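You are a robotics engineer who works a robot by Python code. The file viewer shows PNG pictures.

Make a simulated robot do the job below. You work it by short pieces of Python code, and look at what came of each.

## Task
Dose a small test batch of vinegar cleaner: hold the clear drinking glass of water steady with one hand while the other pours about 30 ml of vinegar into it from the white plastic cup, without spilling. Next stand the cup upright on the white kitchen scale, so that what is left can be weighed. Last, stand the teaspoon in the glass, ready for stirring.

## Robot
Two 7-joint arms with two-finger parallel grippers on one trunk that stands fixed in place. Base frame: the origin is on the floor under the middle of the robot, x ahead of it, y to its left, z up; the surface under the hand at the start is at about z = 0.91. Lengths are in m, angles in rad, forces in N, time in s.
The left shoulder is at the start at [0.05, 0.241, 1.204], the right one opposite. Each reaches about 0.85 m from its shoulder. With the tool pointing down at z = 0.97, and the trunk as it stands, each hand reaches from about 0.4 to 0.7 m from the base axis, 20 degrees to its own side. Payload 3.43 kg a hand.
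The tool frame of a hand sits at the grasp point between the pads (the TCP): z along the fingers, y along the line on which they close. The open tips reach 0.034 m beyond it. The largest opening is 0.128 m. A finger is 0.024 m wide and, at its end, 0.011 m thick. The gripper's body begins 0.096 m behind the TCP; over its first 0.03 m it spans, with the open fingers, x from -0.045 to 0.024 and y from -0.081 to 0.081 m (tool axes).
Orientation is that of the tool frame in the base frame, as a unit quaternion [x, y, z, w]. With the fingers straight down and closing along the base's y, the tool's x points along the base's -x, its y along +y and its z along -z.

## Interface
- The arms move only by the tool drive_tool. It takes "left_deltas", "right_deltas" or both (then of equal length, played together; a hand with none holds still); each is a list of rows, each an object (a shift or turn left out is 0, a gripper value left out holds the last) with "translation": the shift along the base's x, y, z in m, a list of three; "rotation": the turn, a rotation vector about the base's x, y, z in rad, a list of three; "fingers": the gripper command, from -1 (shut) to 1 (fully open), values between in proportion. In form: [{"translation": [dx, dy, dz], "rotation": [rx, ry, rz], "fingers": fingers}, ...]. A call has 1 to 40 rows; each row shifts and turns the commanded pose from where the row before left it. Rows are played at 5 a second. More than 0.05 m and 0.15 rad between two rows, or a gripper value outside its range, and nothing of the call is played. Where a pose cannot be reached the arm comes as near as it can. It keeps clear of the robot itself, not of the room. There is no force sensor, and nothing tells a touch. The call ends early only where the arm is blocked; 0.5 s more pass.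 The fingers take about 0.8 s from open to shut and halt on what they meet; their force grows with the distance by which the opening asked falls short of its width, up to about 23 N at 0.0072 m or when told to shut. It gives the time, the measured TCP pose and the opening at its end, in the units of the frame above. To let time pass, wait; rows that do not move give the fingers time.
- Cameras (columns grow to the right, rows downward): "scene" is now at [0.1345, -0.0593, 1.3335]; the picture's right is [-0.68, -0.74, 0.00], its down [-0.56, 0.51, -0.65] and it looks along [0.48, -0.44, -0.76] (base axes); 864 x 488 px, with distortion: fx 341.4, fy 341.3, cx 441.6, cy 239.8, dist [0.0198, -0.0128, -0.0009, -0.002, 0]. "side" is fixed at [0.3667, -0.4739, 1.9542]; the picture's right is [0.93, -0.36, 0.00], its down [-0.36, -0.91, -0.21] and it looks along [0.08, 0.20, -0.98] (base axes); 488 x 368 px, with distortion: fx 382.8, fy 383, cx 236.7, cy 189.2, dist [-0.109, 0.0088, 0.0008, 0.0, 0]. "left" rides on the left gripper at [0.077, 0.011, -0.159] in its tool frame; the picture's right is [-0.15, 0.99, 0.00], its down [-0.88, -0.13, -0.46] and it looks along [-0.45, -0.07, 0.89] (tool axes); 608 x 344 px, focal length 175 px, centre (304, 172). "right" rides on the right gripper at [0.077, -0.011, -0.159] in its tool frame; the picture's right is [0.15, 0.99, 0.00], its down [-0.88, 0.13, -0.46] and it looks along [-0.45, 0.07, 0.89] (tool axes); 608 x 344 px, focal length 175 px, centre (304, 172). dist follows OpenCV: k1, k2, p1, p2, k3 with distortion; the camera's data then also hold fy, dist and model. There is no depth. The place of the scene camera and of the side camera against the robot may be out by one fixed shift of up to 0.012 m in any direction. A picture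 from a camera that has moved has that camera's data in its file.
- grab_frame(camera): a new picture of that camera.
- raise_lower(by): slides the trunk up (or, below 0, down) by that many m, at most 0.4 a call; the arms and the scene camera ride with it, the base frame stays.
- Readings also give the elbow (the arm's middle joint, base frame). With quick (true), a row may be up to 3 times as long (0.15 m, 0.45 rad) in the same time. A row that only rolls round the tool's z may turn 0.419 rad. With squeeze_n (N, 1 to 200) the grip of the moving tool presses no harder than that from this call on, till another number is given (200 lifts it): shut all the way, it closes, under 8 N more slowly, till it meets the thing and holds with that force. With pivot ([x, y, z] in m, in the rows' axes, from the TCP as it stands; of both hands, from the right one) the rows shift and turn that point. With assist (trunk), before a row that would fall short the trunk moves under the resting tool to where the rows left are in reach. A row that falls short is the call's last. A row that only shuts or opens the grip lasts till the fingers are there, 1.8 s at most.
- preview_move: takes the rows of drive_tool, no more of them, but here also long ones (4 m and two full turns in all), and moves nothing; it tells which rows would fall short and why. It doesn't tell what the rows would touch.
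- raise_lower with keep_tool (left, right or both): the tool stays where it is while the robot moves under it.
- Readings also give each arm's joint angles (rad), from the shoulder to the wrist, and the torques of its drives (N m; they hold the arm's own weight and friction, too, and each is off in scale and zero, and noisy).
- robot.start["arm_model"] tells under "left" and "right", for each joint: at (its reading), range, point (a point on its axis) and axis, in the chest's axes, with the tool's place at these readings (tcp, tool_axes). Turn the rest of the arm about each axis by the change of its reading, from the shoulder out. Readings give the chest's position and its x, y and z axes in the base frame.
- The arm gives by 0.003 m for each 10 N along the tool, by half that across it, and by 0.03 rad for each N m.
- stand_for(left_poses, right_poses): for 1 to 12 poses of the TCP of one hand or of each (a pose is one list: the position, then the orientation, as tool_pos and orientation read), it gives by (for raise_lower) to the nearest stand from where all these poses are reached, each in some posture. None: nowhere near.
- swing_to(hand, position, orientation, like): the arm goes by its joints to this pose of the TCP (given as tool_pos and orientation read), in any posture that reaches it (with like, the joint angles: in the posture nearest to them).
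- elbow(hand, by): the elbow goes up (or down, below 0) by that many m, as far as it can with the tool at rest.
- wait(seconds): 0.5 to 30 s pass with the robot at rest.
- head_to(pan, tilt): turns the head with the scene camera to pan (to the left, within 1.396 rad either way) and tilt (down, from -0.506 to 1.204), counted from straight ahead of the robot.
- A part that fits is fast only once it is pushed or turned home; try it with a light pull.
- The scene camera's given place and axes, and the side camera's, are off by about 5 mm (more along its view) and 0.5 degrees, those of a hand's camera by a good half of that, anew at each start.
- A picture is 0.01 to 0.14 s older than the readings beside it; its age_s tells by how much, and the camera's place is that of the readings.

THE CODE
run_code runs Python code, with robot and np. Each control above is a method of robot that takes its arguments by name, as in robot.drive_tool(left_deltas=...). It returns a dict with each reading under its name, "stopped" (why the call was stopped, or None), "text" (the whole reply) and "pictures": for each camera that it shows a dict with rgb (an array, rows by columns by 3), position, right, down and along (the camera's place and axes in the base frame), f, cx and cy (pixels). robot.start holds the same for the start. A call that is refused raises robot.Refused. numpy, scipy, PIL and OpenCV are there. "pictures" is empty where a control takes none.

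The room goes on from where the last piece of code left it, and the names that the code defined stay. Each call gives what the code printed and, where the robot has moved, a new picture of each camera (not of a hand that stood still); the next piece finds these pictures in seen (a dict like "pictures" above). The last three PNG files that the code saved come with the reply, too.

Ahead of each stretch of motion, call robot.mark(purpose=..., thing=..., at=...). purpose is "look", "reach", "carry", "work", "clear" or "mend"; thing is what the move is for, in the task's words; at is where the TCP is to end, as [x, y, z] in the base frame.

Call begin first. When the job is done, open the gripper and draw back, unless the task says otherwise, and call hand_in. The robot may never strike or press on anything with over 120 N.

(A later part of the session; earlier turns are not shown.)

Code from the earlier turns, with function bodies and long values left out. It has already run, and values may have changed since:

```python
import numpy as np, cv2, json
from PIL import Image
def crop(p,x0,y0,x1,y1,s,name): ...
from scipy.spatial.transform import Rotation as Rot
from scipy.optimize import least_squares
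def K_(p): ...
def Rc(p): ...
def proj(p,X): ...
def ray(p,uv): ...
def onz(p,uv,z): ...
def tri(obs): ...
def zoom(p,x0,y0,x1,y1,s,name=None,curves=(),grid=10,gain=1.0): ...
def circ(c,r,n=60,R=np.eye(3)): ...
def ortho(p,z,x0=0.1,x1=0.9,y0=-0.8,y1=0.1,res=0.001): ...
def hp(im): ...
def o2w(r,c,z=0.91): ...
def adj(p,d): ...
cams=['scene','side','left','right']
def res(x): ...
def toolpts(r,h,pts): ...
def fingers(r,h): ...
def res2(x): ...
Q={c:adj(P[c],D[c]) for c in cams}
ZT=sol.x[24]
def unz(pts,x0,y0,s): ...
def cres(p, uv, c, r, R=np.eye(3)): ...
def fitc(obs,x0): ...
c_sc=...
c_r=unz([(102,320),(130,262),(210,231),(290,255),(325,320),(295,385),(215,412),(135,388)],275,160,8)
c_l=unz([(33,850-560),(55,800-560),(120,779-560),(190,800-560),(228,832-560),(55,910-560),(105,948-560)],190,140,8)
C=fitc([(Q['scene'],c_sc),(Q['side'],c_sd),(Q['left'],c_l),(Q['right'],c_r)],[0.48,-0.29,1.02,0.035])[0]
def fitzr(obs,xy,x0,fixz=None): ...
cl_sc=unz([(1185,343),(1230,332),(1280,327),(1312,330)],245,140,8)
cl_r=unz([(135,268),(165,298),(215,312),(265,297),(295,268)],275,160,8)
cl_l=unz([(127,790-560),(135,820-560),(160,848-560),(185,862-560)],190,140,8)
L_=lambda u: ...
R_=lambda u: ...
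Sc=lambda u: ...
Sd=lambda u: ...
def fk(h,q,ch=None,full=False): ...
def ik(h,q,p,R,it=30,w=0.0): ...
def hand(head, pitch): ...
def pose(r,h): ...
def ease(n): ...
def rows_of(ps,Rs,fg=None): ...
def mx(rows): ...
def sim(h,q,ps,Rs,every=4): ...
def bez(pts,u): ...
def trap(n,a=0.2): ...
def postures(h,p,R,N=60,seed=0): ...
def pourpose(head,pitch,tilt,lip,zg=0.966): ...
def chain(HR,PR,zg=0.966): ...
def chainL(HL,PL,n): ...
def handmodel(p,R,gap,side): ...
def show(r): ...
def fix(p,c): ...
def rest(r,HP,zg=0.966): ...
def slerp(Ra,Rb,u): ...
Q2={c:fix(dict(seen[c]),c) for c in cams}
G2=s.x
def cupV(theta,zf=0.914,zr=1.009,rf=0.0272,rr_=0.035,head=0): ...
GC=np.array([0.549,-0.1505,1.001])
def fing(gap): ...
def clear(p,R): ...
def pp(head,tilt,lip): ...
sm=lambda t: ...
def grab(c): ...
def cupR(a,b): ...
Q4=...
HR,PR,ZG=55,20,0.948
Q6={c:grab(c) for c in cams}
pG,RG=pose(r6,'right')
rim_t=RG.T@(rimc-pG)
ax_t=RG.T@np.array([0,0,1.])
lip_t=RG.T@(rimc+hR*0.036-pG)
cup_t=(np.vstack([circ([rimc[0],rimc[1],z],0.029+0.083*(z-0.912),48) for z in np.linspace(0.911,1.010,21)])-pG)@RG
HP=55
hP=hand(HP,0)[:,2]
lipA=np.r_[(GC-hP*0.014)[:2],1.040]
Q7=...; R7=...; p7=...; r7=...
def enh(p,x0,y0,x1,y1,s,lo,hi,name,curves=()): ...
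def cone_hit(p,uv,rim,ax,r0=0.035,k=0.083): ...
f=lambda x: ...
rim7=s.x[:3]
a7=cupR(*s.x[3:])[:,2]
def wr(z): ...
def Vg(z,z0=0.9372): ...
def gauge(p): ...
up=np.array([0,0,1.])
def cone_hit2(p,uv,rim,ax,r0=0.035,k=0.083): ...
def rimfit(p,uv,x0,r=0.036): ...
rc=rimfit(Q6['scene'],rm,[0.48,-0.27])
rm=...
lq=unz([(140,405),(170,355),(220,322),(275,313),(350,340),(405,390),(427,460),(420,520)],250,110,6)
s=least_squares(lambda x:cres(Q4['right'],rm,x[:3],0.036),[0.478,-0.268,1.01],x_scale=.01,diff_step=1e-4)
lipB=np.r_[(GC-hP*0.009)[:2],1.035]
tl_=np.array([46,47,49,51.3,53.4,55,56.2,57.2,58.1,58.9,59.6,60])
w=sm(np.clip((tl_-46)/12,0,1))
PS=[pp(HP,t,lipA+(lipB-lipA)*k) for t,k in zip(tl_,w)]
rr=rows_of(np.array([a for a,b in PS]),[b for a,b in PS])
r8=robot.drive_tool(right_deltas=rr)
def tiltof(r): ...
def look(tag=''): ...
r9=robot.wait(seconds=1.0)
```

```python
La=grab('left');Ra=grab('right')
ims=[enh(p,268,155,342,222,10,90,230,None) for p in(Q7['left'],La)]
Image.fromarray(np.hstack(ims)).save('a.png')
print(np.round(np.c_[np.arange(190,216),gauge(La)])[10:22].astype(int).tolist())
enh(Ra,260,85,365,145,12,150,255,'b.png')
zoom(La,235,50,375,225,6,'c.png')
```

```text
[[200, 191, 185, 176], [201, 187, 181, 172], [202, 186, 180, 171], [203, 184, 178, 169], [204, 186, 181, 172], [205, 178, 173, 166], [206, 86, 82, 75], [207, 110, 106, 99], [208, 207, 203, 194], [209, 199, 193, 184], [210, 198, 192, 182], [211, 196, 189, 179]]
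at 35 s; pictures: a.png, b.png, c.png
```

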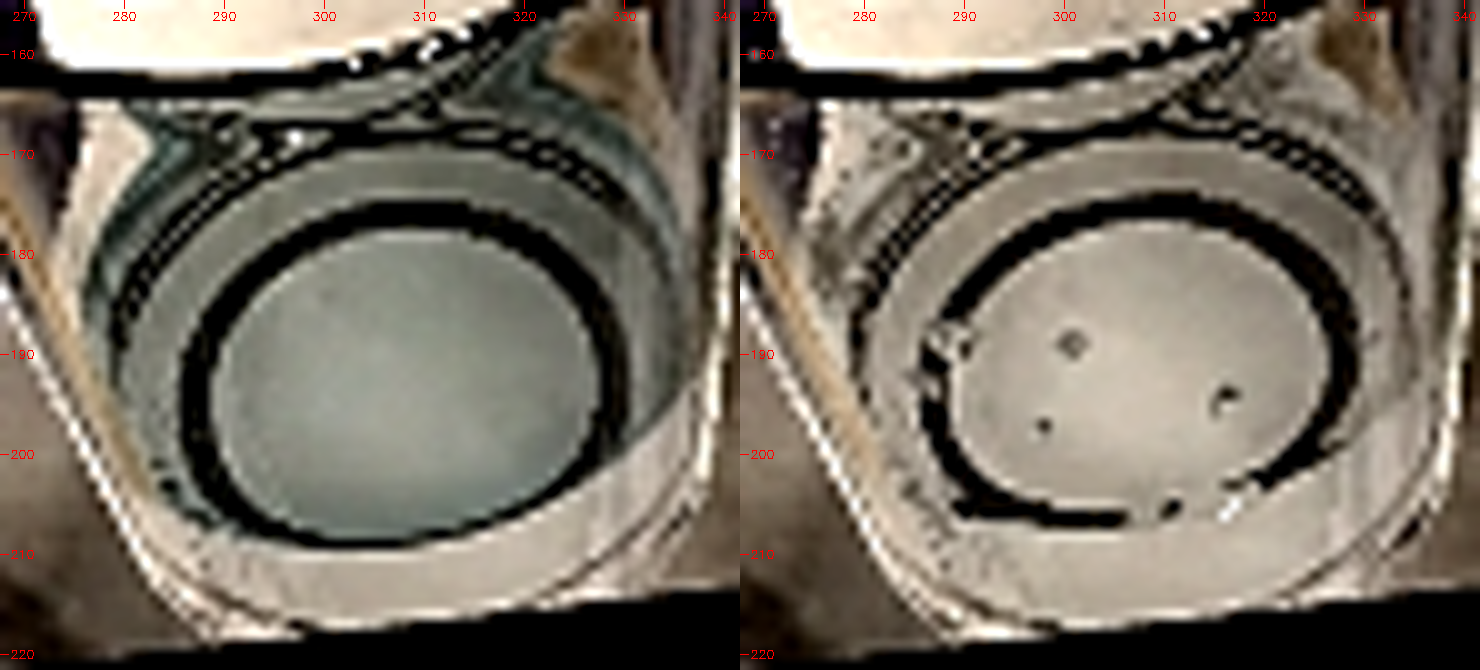

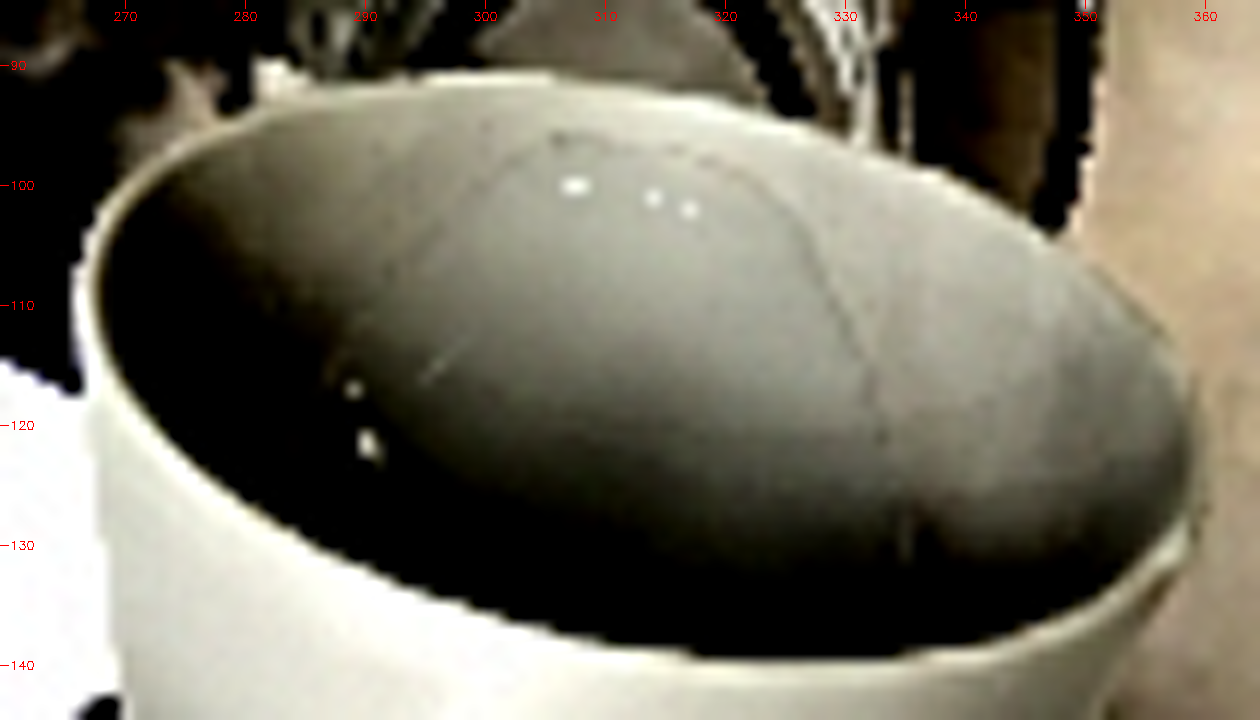

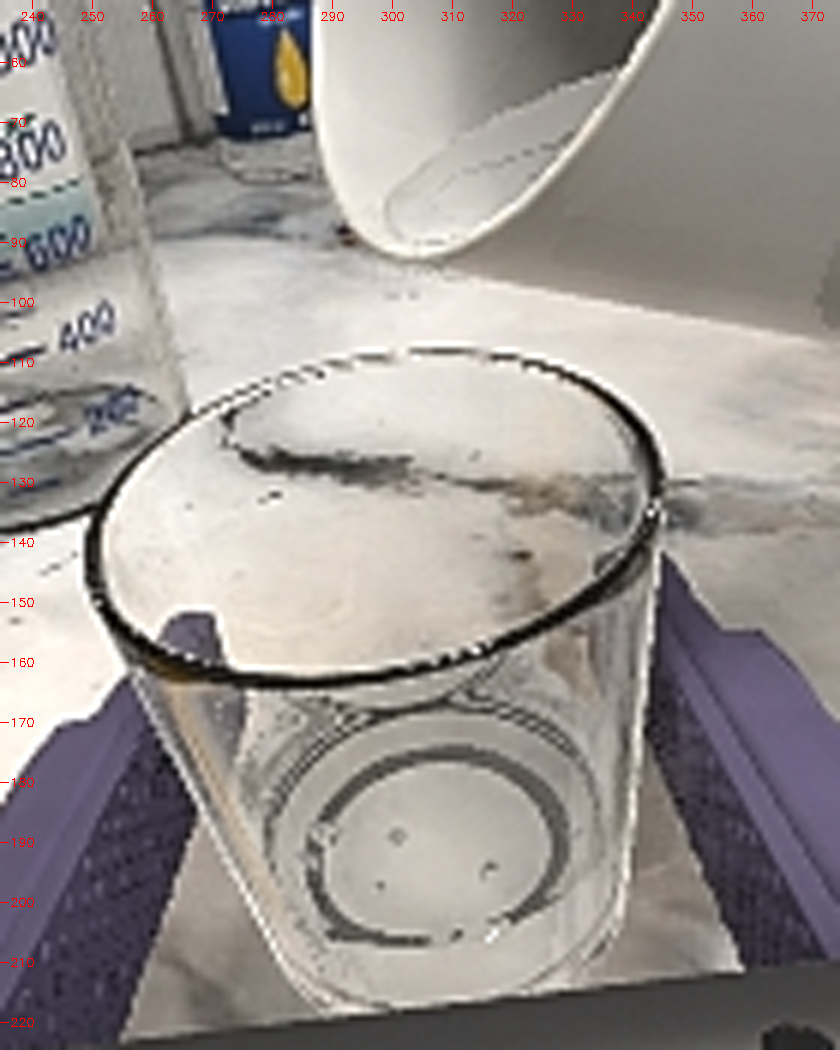

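```python
def cuprim(r):
    p,R=pose(r,'right');return p+R@rim7_t,R@a7_t
rim7_t=R7.T@(rim7-p7);a7_t=R7.T@a7
def cupvol(r,pic,e):
    rim,a=cuprim(r);hit=cone_hit(pic,e,rim,a);th=np.degrees(np.arccos(a[2]));lipz=rim[2]-0.035*np.sin(np.radians(th))
    hd=hit[:,2]-lipz;V=[round(float(cupV(th,head=h)),1) for h in hd];print(round(th,2),np.round(hd,4),V,np.mean(V))
e9=unz([(340,360),(390,275),(440,215),(510,155),(570,133),(700,158),(780,205),(830,290),(870,380),(885,440)],260,85,12)
cupvol(r9,Ra,e9)
cupvol(r7,Q7['right'],unz([(400,410),(470,385),(560,367),(690,387),(760,440),(810,495),(850,565),(880,630)],260,85,12))
def prof(p,x0,x1,y0,y1): return p['rgb'].astype(float)[y0:y1,x0:x1].mean((1,2))
def dark(p,x0,x1,y0,y1):
    g=prof(p,x0,x1,y0,y1);w=np.clip(np.percentile(g,60)-8-g,0,None);return (w*np.arange(y0,y1)).sum()/w.sum()
for nm,p in[('Q2',Q2['left']),('Q7',Q7['left']),('now',La)]:
    print(nm,'ring top',round(dark(p,303,313,170,182),2),'rim',round(dark(p,280,290,157,168),2),np.round(prof(p,303,313,170,182)))
def ringv(z,pic=La):
    # image row of the far side of the floor's dark ring under water of level z (n=1.33)
    c=pic['position'];d=np.r_[(G2-c)[:2],0];D=np.linalg.norm(d);d/=D
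    from scipy.optimize import brentq
    zf,rf=0.914,0.0245
    fz=lambda s:s+(z-zf)*np.tan(np.arcsin(np.sin(np.arctan(s/(c[2]-z)))/1.33))-(D+rf)
    s=brentq(fz,0,0.3);return proj(pic,np.r_[(c+d*s)[:2],z])[0]
for z in(0.9372,0.940,0.942,0.9452):print(z,round(Vg(z),1),np.round(ringv(z),2))
```

```text
60.05 [-0.001  -0.0005 -0.0004 -0.0002 -0.0004 -0.001  -0.0007 -0.001  -0.0009
 -0.001 ] [94.6, 97.2, 97.8, 98.6, 97.6, 94.1, 95.8, 94.1, 95.0, 94.5] 95.92999999999999
45.89 [-0.0128 -0.0137 -0.0138 -0.0133 -0.0134 -0.0133 -0.0132 -0.0127] [109.8, 106.4, 106.0, 107.7, 107.3, 108.0, 108.4, 110.6] 108.025
Q2 ring top 176.01 rim 164.19 [184. 172. 171. 173. 190.  86.  73.  81. 189. 184. 180. 180.]
Q7 ring top 175.82 rim 164.2 [157. 148. 146. 148. 161.  86.  79.  81. 167. 167. 163. 164.]
now ring top 175.29 rim 164.09 [156. 155. 156. 164. 130.  81.  79. 160. 178. 175. 175. 177.]
0.9372 0.0 [304.61 175.77]
0.94 10.5 [304.5  175.18]
0.942 18.1 [304.42 174.76]
0.9452 30.3 [304.29 174.07]
at 35 s; pictures: none, as the robot has not moved
```

```python
p9,R9=pose(r9,'right')
PS=[(p9,R9)]+[pp(HP,t,lipB-[0,0,0.002*(t-60)/3]) for t in(60.7,61.5,62.3,62.8,63.0)]
rr=rows_of(np.array([a for a,b in PS]),[b for a,b in PS])
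robot.mark(purpose='work',thing='pour vinegar from the white plastic cup into the glass',at=[float(v) for v in PS[-1][0]])
r10=robot.drive_tool(right_deltas=rr);print(r10['time_s'],tiltof(r10),r10['right_finger_gap'])
Lm=grab('left')
r10=robot.wait(seconds=3.0);print(r10['time_s'],tiltof(r10))
Lb=grab('left');Rb=grab('right')
Image.fromarray(np.hstack([enh(p,268,155,342,222,10,90,230,None) for p in(La,Lb)])).save('a.png')
enh(Rb,260,85,365,145,12,150,255,'b.png')
Image.fromarray(np.hstack([zoom(p,235,50,375,225,5) for p in(Lm,Lb)])).save('c.png')
print(np.round(np.c_[np.arange(190,216),gauge(Lb)])[10:22].astype(int).tolist())
print('ring top',round(dark(Lb,303,313,170,182),2),np.round(prof(Lb,303,313,170,182)))
```

```text
35.8 (np.float64(62.77), array([ 0.5453, -0.1581,  1.0327])) 0.0644
39.8 (np.float64(62.82), array([ 0.5451, -0.1581,  1.0327]))
[[200, 164, 166, 160], [201, 159, 162, 156], [202, 160, 165, 159], [203, 113, 119, 113], [204, 118, 124, 119], [205, 137, 140, 134], [206, 201, 198, 190], [207, 205, 199, 189], [208, 205, 198, 187], [209, 207, 200, 190], [210, 207, 199, 189], [211, 205, 197, 187]]
ring top 173.96 [151. 150. 161. 111.  81.  86. 153. 168. 166. 167. 167. 168.]
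at 41 s; pictures: scene, side, a.png, b.png, c.png
```

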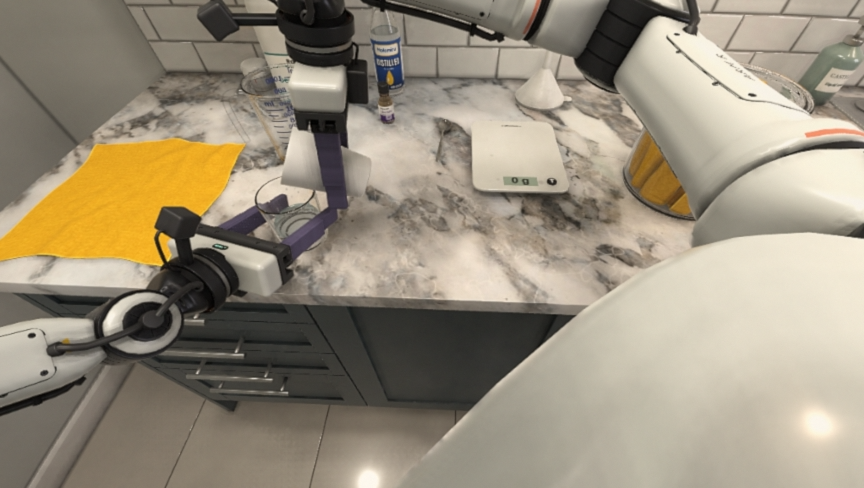

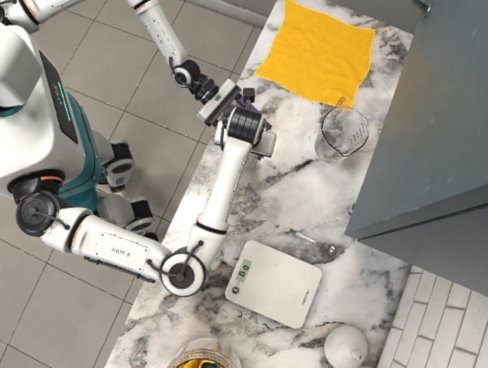

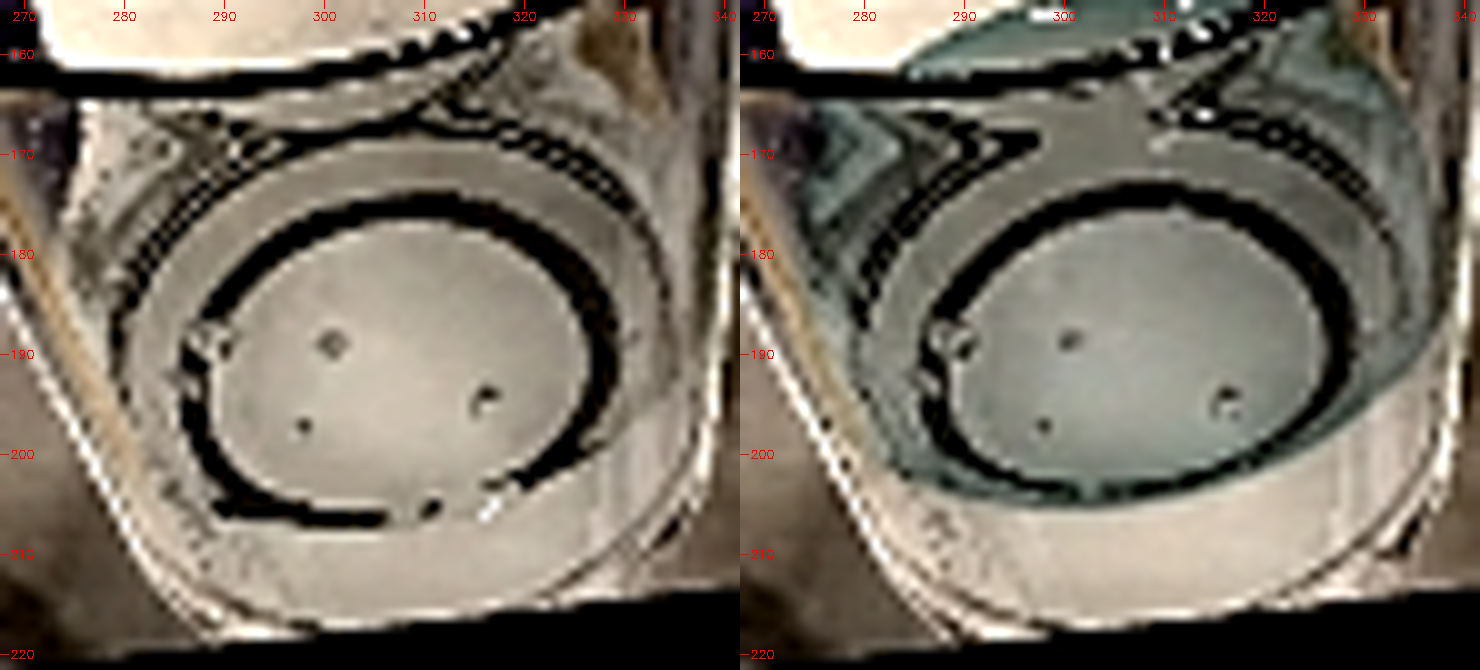

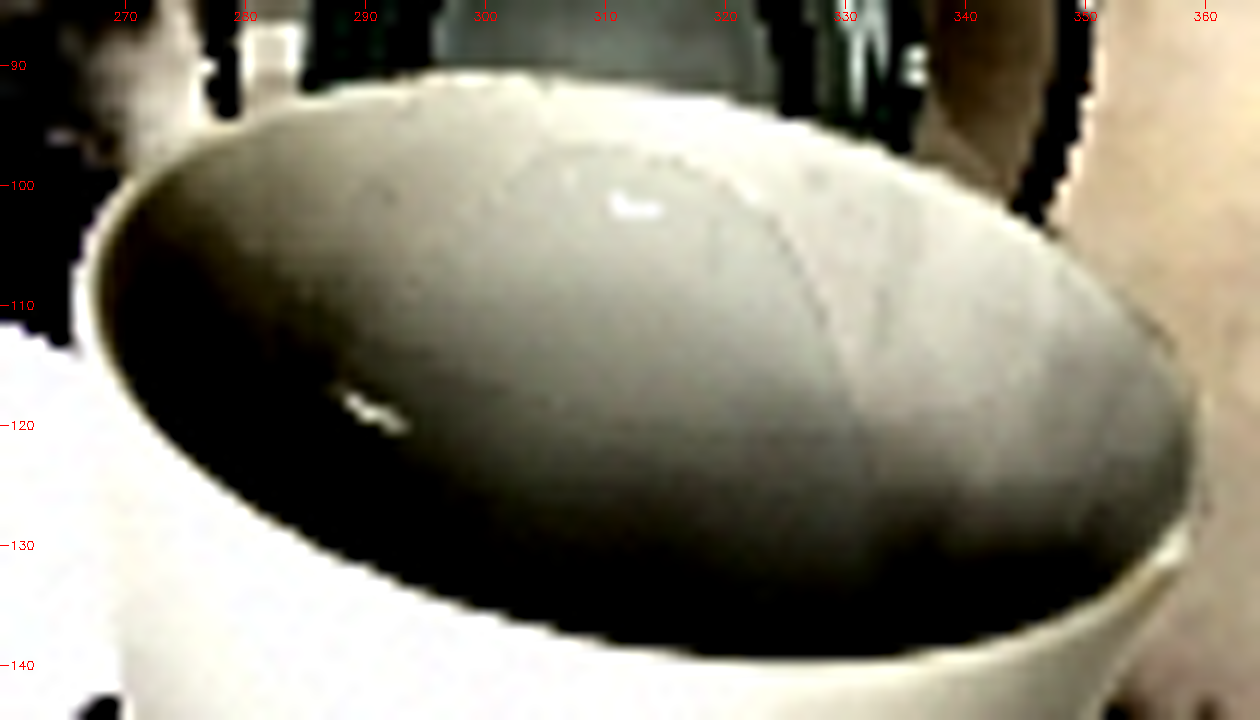

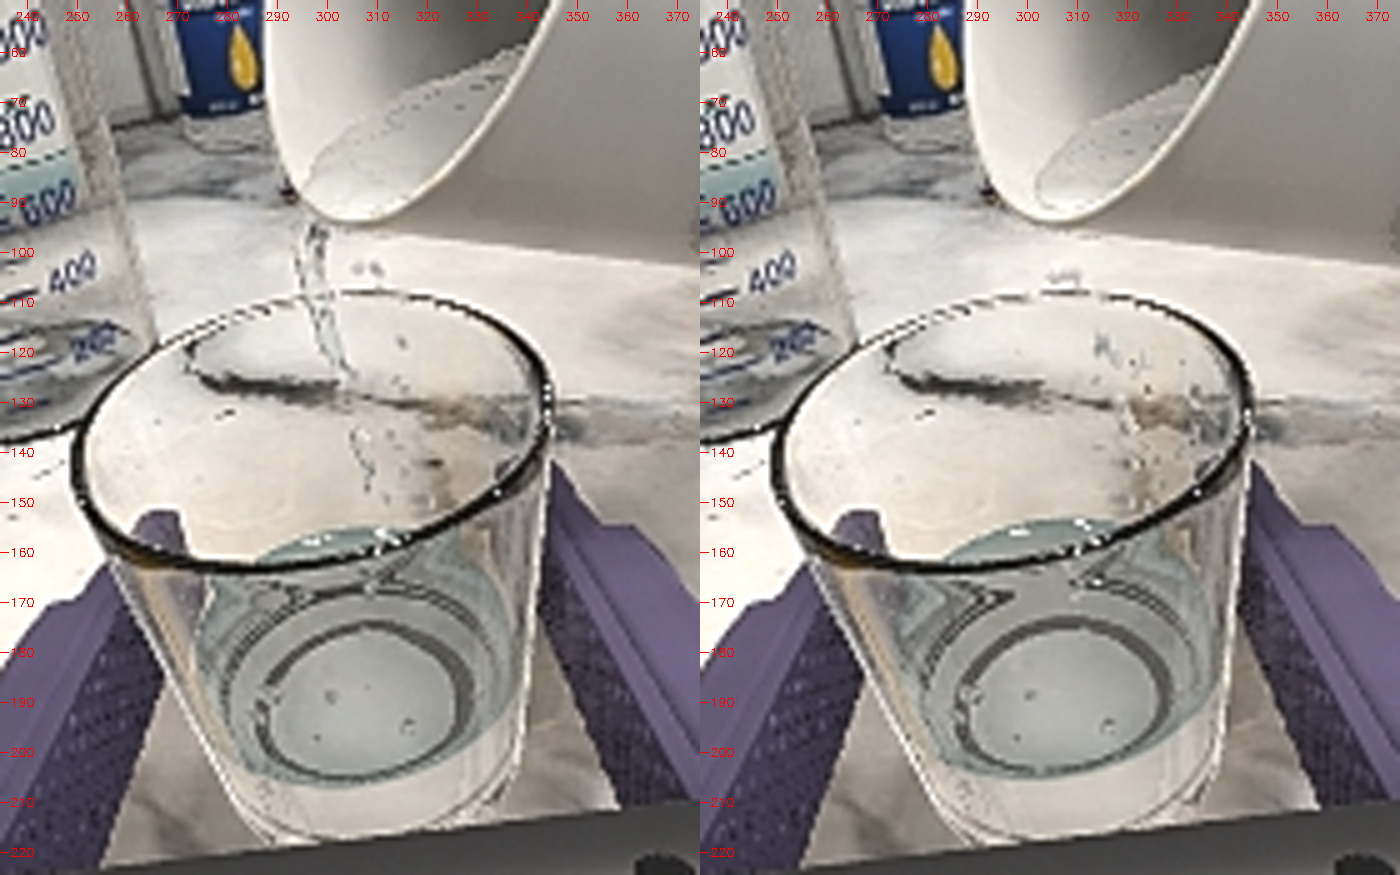

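```python
def edgefit(p,v0):
    im=p['rgb'].astype(float);g=im[...,0];pts=[]
    for u_ in range(296,318):
        c=proj(p,circ([G2[0],G2[1],v0],wr(v0),720));c=c[c[:,1]>190];ve=np.interp(u_,*c[np.argsort(c[:,0])].T)
        k=np.arange(int(ve)-2,int(ve)+3);d=g[k+1,u_]-g[k,u_];d=np.clip(d,0,None)**2;pts.append((u_,((k+0.5)*d).sum()/d.sum()))
    pts=np.array(pts)
    s=least_squares(lambda x:cres(p,pts,[G2[0],G2[1],x[0]],wr(x[0])),[v0],x_scale=0.01,diff_step=1e-4);return s.x[0]
z0=edgefit(Q7['left'],0.938);z1=edgefit(Lb,0.946);print('levels',z0,z1,'ml',Vg(z1,z0))
cupvol(r10,Rb,unz([(510,185),(555,152),(610,143),(690,162),(760,215),(810,290),(850,385),(868,460)],260,85,12))
p10,R10=pose(r10,'right')
ZS=0.9283
rimS=np.array([0.459,-0.557,1.010+ZS-ZT])
def upr(head): return Rot.from_rotvec([0,0,np.radians(head-HR)]).as_matrix()@RG
def toscale(HS,n=32):
    # right the cup about its lip, then swing over to the scale
    u=trap(n,0.2)
    rim0=p10+R10@rim_t
    tl=62.8*(1-sm(np.clip(u/0.5,0,1))*0.5-0.5*np.clip(u/0.5,0,1)*(2-np.clip(u/0.5,0,1)))
    hd=HP+(HS-HP)*sm(np.clip((u-0.15)/0.7,0,1))
    lipS=rimS+hand(HS,0)[:,2]*0.036
    l0=p10+R10@lip_t
    lips=bez([l0,l0+[0,0,0.03],l0+[-0.02,-0.04,0.06],[0.52,-0.33,1.09],lipS+[0,0.03,0.07],lipS+[0,0,0.05],lipS+[0,0,0.004]],u)
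    PS=[pp(a,b,c) for a,b,c in zip(hd,tl,lips)];PS[0]=(p10,R10)
    return np.array([a for a,b in PS]),[b for a,b in PS],tl,lips
for HS in(-5,-15,-25,-35):
    ps,Rs,tl_,lips=toscale(HS)
    print(HS,mx(rows_of(ps,Rs)),robot.preview_move(right_deltas=rows_of(ps,Rs))['text'])
ps,Rs,tl_,lips=toscale(-25)
for i in range(0,33,2):print(i,round(tl_[i],1),np.round(lips[i],3),clear(ps[i],Rs[i]))
q=sim('right',r10['right_joint angles'],ps,Rs,2)
```

```text
levels 0.9380865760241307 0.9458856784810578 ml 29.56900997196384
62.83 [-0.0014 -0.0012 -0.0014 -0.0016 -0.0017 -0.0018 -0.0017 -0.0018] [77.0, 78.3, 77.2, 75.9, 75.4, 75.0, 75.5, 75.2] 76.1875
-5 (np.float64(0.0243), np.float64(0.115)) every row is in reach
-15 (np.float64(0.0242), np.float64(0.118)) every row is in reach
-25 (np.float64(0.024), np.float64(0.124)) every row is in reach
-35 (np.float64(0.0238), np.float64(0.134)) right hand would fall short: row 19, 20, 21, 22, 24, 29 (row 19: joint 3, 5 at its end (1 is at the shoulder); short by 0.022 m and 0.122 rad; another posture of the arm reaches the last pose; with assist the robot looks for a place from which the rows are in reach)
0 62.8 [ 0.545 -0.158  1.033] [0.015 0.03  0.032 0.084 0.092]
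2 62.0 [ 0.545 -0.158  1.034] [0.016 0.03  0.032 0.083 0.092]
4 57.1 [ 0.545 -0.159  1.04 ] [0.018 0.029 0.033 0.082 0.092]
6 46.7 [ 0.542 -0.167  1.052] [0.024 0.029 0.036 0.079 0.09 ]
8 33.7 [ 0.538 -0.185  1.063] [0.033 0.034 0.041 0.075 0.088]
10 21.1 [ 0.533 -0.214  1.073] [0.05  0.043 0.048 0.073 0.087]
12 10.3 [ 0.527 -0.254  1.08 ] [0.076 0.06  0.063 0.074 0.088]
14 2.8 [ 0.521 -0.303  1.085] [0.112 0.088 0.083 0.076 0.09 ]
16 0.0 [ 0.514 -0.357  1.087] [0.156 0.131 0.12  0.078 0.092]
18 0.0 [ 0.508 -0.412  1.087] [0.203 0.182 0.167 0.078 0.092]
20 0.0 [ 0.502 -0.465  1.085] [0.248 0.225 0.21  0.075 0.089]
22 0.0 [ 0.498 -0.51   1.079] [0.286 0.241 0.225 0.07  0.084]
24 0.0 [ 0.494 -0.543  1.07 ] [0.315 0.257 0.239 0.061 0.075]
26 0.0 [ 0.492 -0.564  1.058] [0.334 0.274 0.254 0.048 0.062]
28 0.0 [ 0.492 -0.571  1.043] [0.34  0.282 0.259 0.034 0.048]
30 0.0 [ 0.492 -0.572  1.034] [0.341 0.283 0.26  0.025 0.039]
32 0.0 [ 0.492 -0.572  1.032] [0.341 0.283 0.26  0.023 0.037]
0 [ 0.504 -0.216  1.038] q [ 1.55  0.79 -1.32  1.66 -1.56  1.68 -0.09] elb [ 0.28 -0.45  1.2 ] wr [ 0.49 -0.24  1.27] err 0.0000
2 [ 0.504 -0.216  1.038] q [ 1.54  0.8  -1.32  1.67 -1.56  1.66 -0.09] elb [ 0.28 -0.45  1.2 ] wr [ 0.49 -0.24  1.27] err 0.0000
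4 [ 0.504 -0.217  1.038] q [ 1.51  0.87 -1.29  1.72 -1.55  1.59 -0.11] elb [ 0.27 -0.47  1.2 ] wr [ 0.47 -0.26  1.27] err 0.0000
6 [ 0.502 -0.223  1.037] q [ 1.43  1.01 -1.23  1.82 -1.52  1.4  -0.16] elb [ 0.23 -0.49  1.18] wr [ 0.45 -0.3   1.25] err 0.0000
8 [ 0.5   -0.237  1.033] q [ 1.29  1.2  -1.17  1.91 -1.45  1.12 -0.28] elb [ 0.18 -0.52  1.18] wr [ 0.42 -0.35  1.22] err 0.0000
10 [ 0.496 -0.257  1.029] q [ 1.13  1.39 -1.15  2.01 -1.36  0.77 -0.38] elb [ 0.12 -0.54  1.18] wr [ 0.38 -0.39  1.18] err 0.0000
12 [ 0.491 -0.284  1.026] q [ 1.    1.56 -1.2   2.1  -1.32  0.38 -0.41] elb [ 0.07 -0.55  1.2 ] wr [ 0.33 -0.42  1.15] err 0.0000
14 [ 0.486 -0.321  1.025] q [ 1.13  1.68 -1.48  2.19 -2.16  0.1   0.44] elb [ 0.04 -0.55  1.21] wr [ 0.29 -0.42  1.12] err 0.0000
16 [ 0.479 -0.366  1.026] q [ 1.89  1.81 -2.22  2.26 -2.83  0.27  1.05] elb [-0.   -0.55  1.17] wr [ 0.26 -0.42  1.11] err 0.0000
18 [ 0.471 -0.413  1.026] q [ 2.19  1.97 -2.43  2.3  -2.83  0.5   0.99] elb [-0.03 -0.53  1.13] wr [ 0.25 -0.42  1.11] err 0.0001
20 [ 0.466 -0.458  1.024] q [ 2.43  2.13 -2.54  2.31 -2.83  0.71  0.9 ] elb [-0.04 -0.51  1.08] wr [ 0.25 -0.42  1.11] err 0.0143
22 [ 0.463 -0.497  1.018] q [ 2.64  2.33 -2.54  2.28 -2.83  0.87  0.73] elb [-0.03 -0.47  1.02] wr [ 0.25 -0.44  1.12] err 0.0430
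24 [ 0.461 -0.528  1.009] q [ 2.82  2.54 -2.54  2.22 -2.83  0.94  0.46] elb [-0.01 -0.43  0.96] wr [ 0.25 -0.45  1.11] err 0.0361
26 [ 0.459 -0.548  0.997] q [ 2.8   2.54 -2.54  2.16 -2.83  0.87  0.45] elb [-0.02 -0.43  0.96] wr [ 0.25 -0.46  1.09] err 0.0273
28 [ 0.458 -0.556  0.982] q [ 2.78  2.54 -2.54  2.12 -2.83  0.81  0.45] elb [-0.02 -0.43  0.97] wr [ 0.25 -0.47  1.08] err 0.0309
30 [ 0.458 -0.557  0.973] q [ 2.77  2.54 -2.54  2.1  -2.83  0.78  0.45] elb [-0.02 -0.43  0.97] wr [ 0.25 -0.48  1.07] err 0.0372
32 [ 0.458 -0.557  0.971] q [ 2.77  2.54 -2.54  2.1  -2.83  0.78  0.45] elb [-0.02 -0.43  0.97] wr [ 0.25 -0.48  1.07] err 0.0386
at 43 s; pictures: scene, side
```

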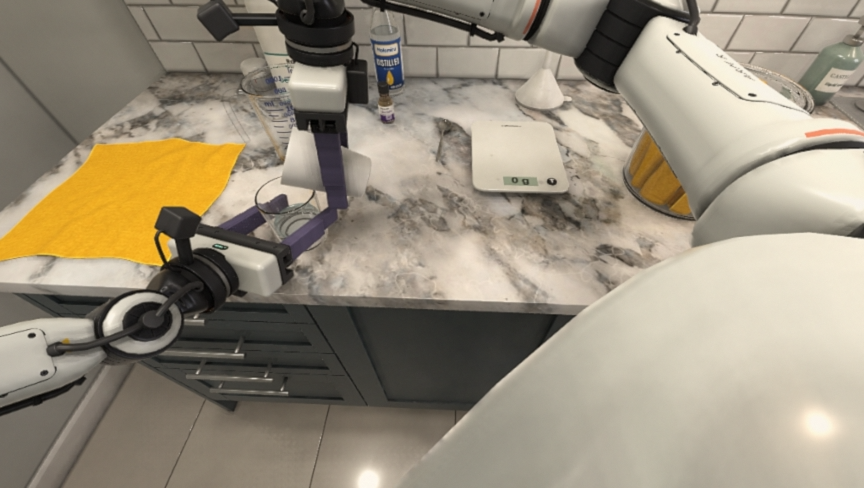

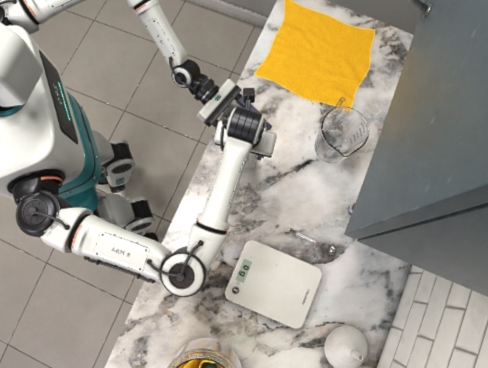

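```python
def toscale(HS,n=32,ut=0.4,h0=0.28):
    u=trap(n,0.2)
    w=np.clip(u/ut,0,1)
    tl=62.8*(1-sm(w)*0.6-0.4*w*(2-w))
    hd=HP+(HS-HP)*sm(np.clip((u-h0)/(0.9-h0),0,1))
    lipS=rimS+hand(HS,0)[:,2]*0.036
    l0=p10+R10@lip_t
    lips=bez([l0,l0+[0,0,0.035],l0+[-0.02,-0.04,0.055],[0.52,-0.31,1.075],lipS+[0,0.04,0.05],lipS+[0,0,0.045],lipS+[0,0,0.004]],u)
    PS=[pp(a,b,c) for a,b,c in zip(hd,tl,lips)];PS[0]=(p10,R10)
    return np.array([a for a,b in PS]),[b for a,b in PS],tl,lips
def onward(ps,Rs,HS):
    p=ps[-1];hh=hand(HS,0)[:,2]
    e=[(p+[0,0,0.06]-hh*0.02,hand(HS,30)),(np.array([0.5,-0.49,1.09]),hand(-40,60)),(np.array([0.56,-0.447,1.02]),hand(-47,90)),(np.array([0.56,-0.447,0.945]),hand(-47,90)),(np.array([0.56,-0.40,1.08]),hand(-60,110)),(np.array([0.55,-0.17,1.13]),hand(-100,150)),(np.array([0.55,-0.16,1.045]),hand(-100,150))]
    return np.array(list(ps)+[a for a,b in e]),Rs+[b for a,b in e]
for HS in(-15,-25,-35,-45):
  for ut,h0 in[(0.4,0.28),(0.45,0.3),(0.36,0.3)]:
    ps,Rs,tl_,lips=toscale(HS,32,ut,h0)
    try: print(HS,ut,h0,mx(rows_of(ps,Rs)),robot.preview_move(right_deltas=rows_of(*onward(ps,Rs,HS)))['text'])
    except robot.Refused as e: print(e)
ps,Rs,tl_,lips=toscale(-25)
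for i in range(0,33,2):print(i,round(tl_[i],1),np.round(lips[i],3),clear(ps[i],Rs[i]))
q=sim('right',r10['right_joint angles'],ps,Rs,2)
```

```text
-15 0.4 0.28 (np.float64(0.0243), np.float64(0.143)) every row is in reach
-15 0.45 0.3 (np.float64(0.0244), np.float64(0.128)) every row is in reach
-15 0.36 0.3 (np.float64(0.0244), np.float64(0.159)) every row is in reach
-25 0.4 0.28 (np.float64(0.0242), np.float64(0.143)) every row is in reach
-25 0.45 0.3 (np.float64(0.0243), np.float64(0.136)) every row is in reach
-25 0.36 0.3 (np.float64(0.0243), np.float64(0.159)) every row is in reach
-35 0.4 0.28 (np.float64(0.0241), np.float64(0.148)) every row is in reach
-35 0.45 0.3 (np.float64(0.0243), np.float64(0.153)) every row is in reach
-35 0.36 0.3 (np.float64(0.0243), np.float64(0.159)) every row is in reach
-45 0.4 0.28 (np.float64(0.024), np.float64(0.165)) every row is in reach
-45 0.45 0.3 (np.float64(0.0242), np.float64(0.17)) every row is in reach
-45 0.36 0.3 (np.float64(0.0242), np.float64(0.17)) every row is in reach
0 62.8 [ 0.545 -0.158  1.033] [0.015 0.03  0.032 0.084 0.092]
2 62.0 [ 0.545 -0.158  1.034] [0.016 0.03  0.032 0.084 0.092]
4 56.6 [ 0.545 -0.159  1.041] [0.019 0.029 0.033 0.082 0.092]
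6 44.0 [ 0.542 -0.166  1.053] [0.022 0.027 0.034 0.076 0.088]
8 27.6 [ 0.538 -0.183  1.063] [0.026 0.027 0.032 0.068 0.082]
10 12.7 [ 0.533 -0.211  1.07 ] [0.039 0.034 0.032 0.065 0.079]
12 2.5 [ 0.527 -0.249  1.074] [0.066 0.056 0.05  0.065 0.079]
14 0.0 [ 0.521 -0.295  1.076] [0.107 0.089 0.082 0.067 0.081]
16 0.0 [ 0.514 -0.348  1.076] [0.155 0.131 0.119 0.067 0.081]
18 0.0 [ 0.508 -0.403  1.075] [0.203 0.177 0.163 0.066 0.08 ]
20 0.0 [ 0.502 -0.457  1.073] [0.247 0.226 0.209 0.064 0.078]
22 0.0 [ 0.498 -0.504  1.069] [0.284 0.257 0.242 0.06  0.074]
24 0.0 [ 0.494 -0.54   1.063] [0.313 0.264 0.244 0.053 0.067]
26 0.0 [ 0.492 -0.562  1.053] [0.332 0.273 0.252 0.044 0.058]
28 0.0 [ 0.492 -0.571  1.041] [0.34  0.282 0.259 0.032 0.046]
30 0.0 [ 0.492 -0.572  1.034] [0.341 0.283 0.26  0.024 0.038]
32 0.0 [ 0.492 -0.572  1.032] [0.341 0.283 0.26  0.023 0.037]
0 [ 0.504 -0.216  1.038] q [ 1.55  0.79 -1.32  1.66 -1.56  1.68 -0.09] elb [ 0.28 -0.45  1.2 ] wr [ 0.49 -0.24  1.27] err 0.0000
2 [ 0.504 -0.216  1.038] q [ 1.54  0.8  -1.32  1.67 -1.55  1.66 -0.09] elb [ 0.28 -0.45  1.2 ] wr [ 0.49 -0.24  1.27] err 0.0000
4 [ 0.504 -0.217  1.038] q [ 1.51  0.87 -1.28  1.73 -1.55  1.58 -0.11] elb [ 0.26 -0.47  1.2 ] wr [ 0.47 -0.26  1.27] err 0.0000
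6 [ 0.503 -0.222  1.034] q [ 1.4   1.04 -1.22  1.84 -1.52  1.34 -0.17] elb [ 0.22 -0.5   1.18] wr [ 0.44 -0.31  1.25] err 0.0000
8 [ 0.503 -0.233  1.026] q [ 1.21  1.24 -1.16  1.93 -1.41  0.98 -0.37] elb [ 0.16 -0.53  1.17] wr [ 0.41 -0.36  1.2 ] err 0.0000
10 [ 0.504 -0.251  1.018] q [ 1.    1.38 -1.12  1.91 -1.06  0.65 -0.79] elb [ 0.12 -0.54  1.17] wr [ 0.39 -0.41  1.15] err 0.0000
12 [ 0.503 -0.28   1.015] q [ 0.78  1.46 -1.05  1.86 -0.55  0.52 -1.33] elb [ 0.09 -0.55  1.18] wr [ 0.37 -0.45  1.11] err 0.0000
14 [ 0.494 -0.321  1.015] q [ 0.66  1.59 -1.03  1.91 -0.17  0.4  -1.66] elb [ 0.06 -0.55  1.2 ] wr [ 0.34 -0.48  1.1 ] err 0.0000
16 [ 0.483 -0.367  1.015] q [ 0.76  1.73 -1.22  2.01  0.34  0.24 -2.09] elb [ 0.03 -0.55  1.23] wr [ 0.29 -0.48  1.1 ] err 0.0000
18 [ 0.473 -0.414  1.014] q [ 1.53  1.84 -1.92  2.11  0.92 -0.01 -2.68] elb [-0.01 -0.55  1.2 ] wr [ 0.26 -0.48  1.1 ] err 0.0000
20 [ 0.466 -0.458  1.012] q [ 2.2   2.07 -2.4   2.18  0.65 -0.37 -2.57] elb [-0.05 -0.52  1.11] wr [ 0.24 -0.47  1.09] err 0.0000
22 [ 0.462 -0.496  1.008] q [ 2.44  2.22 -2.52  2.21  0.41 -0.62 -2.43] elb [-0.05 -0.5   1.06] wr [ 0.24 -0.45  1.09] err 0.0000
24 [ 0.46  -0.526  1.002] q [ 2.48  2.21 -2.54  2.2   0.19 -0.74 -2.2 ] elb [-0.04 -0.5   1.05] wr [ 0.25 -0.46  1.09] err 0.0308
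26 [ 0.459 -0.547  0.992] q [ 2.27  2.01 -2.54  2.16 -0.02 -0.76 -1.78] elb [-0.03 -0.53  1.11] wr [ 0.26 -0.45  1.08] err 0.0111
28 [ 0.458 -0.555  0.98 ] q [ 2.18  1.96 -2.54  2.12 -0.1  -0.73 -1.65] elb [-0.03 -0.53  1.13] wr [ 0.26 -0.46  1.06] err 0.0009
30 [ 0.458 -0.557  0.973] q [ 2.13  1.92 -2.54  2.1  -0.16 -0.73 -1.55] elb [-0.02 -0.54  1.14] wr [ 0.26 -0.46  1.05] err 0.0002
32 [ 0.458 -0.557  0.971] q [ 2.12  1.91 -2.54  2.1  -0.17 -0.73 -1.53] elb [-0.02 -0.54  1.14] wr [ 0.26 -0.46  1.05] err 0.0000
at 43 s; pictures: scene, side
```

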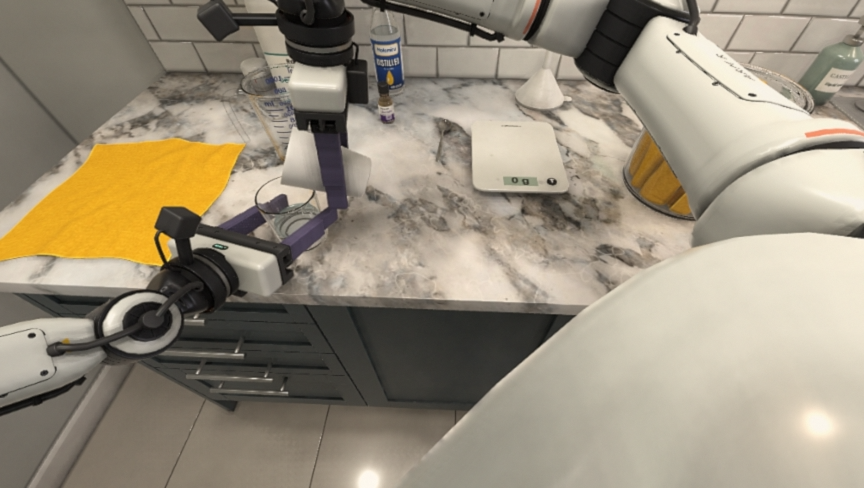

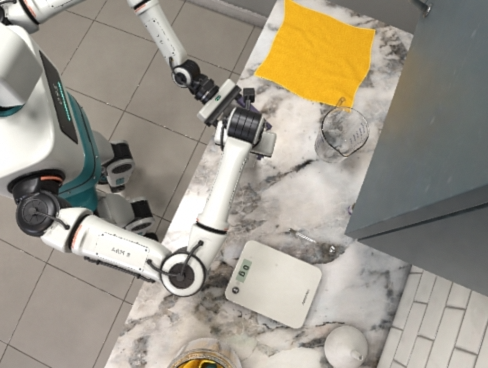

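```python
HS=-25
rimS=np.array([0.459,-0.557,1.010+ZS-ZT-0.004])
ps,Rs,tl_,lips=toscale(HS,35,0.42,0.29)
rr=rows_of(ps,Rs);print(mx(rr),ps[-1],np.round(ps[-8:,2],4))
pv=robot.preview_move(right_deltas=rr)['text'];print(pv)
if pv=='every row is in reach':
    robot.mark(purpose='carry',thing='white plastic cup onto the white kitchen scale',at=[float(v) for v in ps[-1]])
    r11=robot.drive_tool(right_deltas=rr);show(r11);print(tiltof(r11))
    Q11={c:grab(c) for c in cams};p11,R11=pose(r11,'right');cw=p11+cup_t@R11.T
    zoom(Q11['scene'],420,70,600,220,6,'a.png',[cw[:48],cw[-48:]])
    zoom(Q11['right'],200,70,400,225,6,'b.png',[cw[:48],cw[-48:]])
    zoom(Q11['left'],230,0,520,225,5,'c.png')
```

```text
(np.float64(0.0222), np.float64(0.125)) [ 0.45842077 -0.55659442  0.9670561 ] [0.9905 0.9852 0.9797 0.9746 0.9707 0.9683 0.9672 0.9671]
every row is in reach
t 50.2 stopped None chest [-0.0004, -0.0001, 1.1953]
left [0.5497, -0.1515, 0.9572] [0.702, -0.402, 0.509, 0.295] gap 0.0763 q [1.634, 0.162, -2.21, 1.539, -0.726, -0.398, -0.609] elb [0.3598, 0.2762, 1.2027]
right [0.4589, -0.5583, 0.9685] [0.801, -0.177, 0.559, 0.121] gap 0.0644 q [1.888, 1.843, -2.353, 2.103, -0.192, -0.731, -1.419] elb [-0.0137, -0.5443, 1.1628]
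(np.float64(0.23), array([ 0.4924, -0.5739,  1.0294]))
at 50 s; pictures: scene, right, side, a.png, b.png, c.png
```

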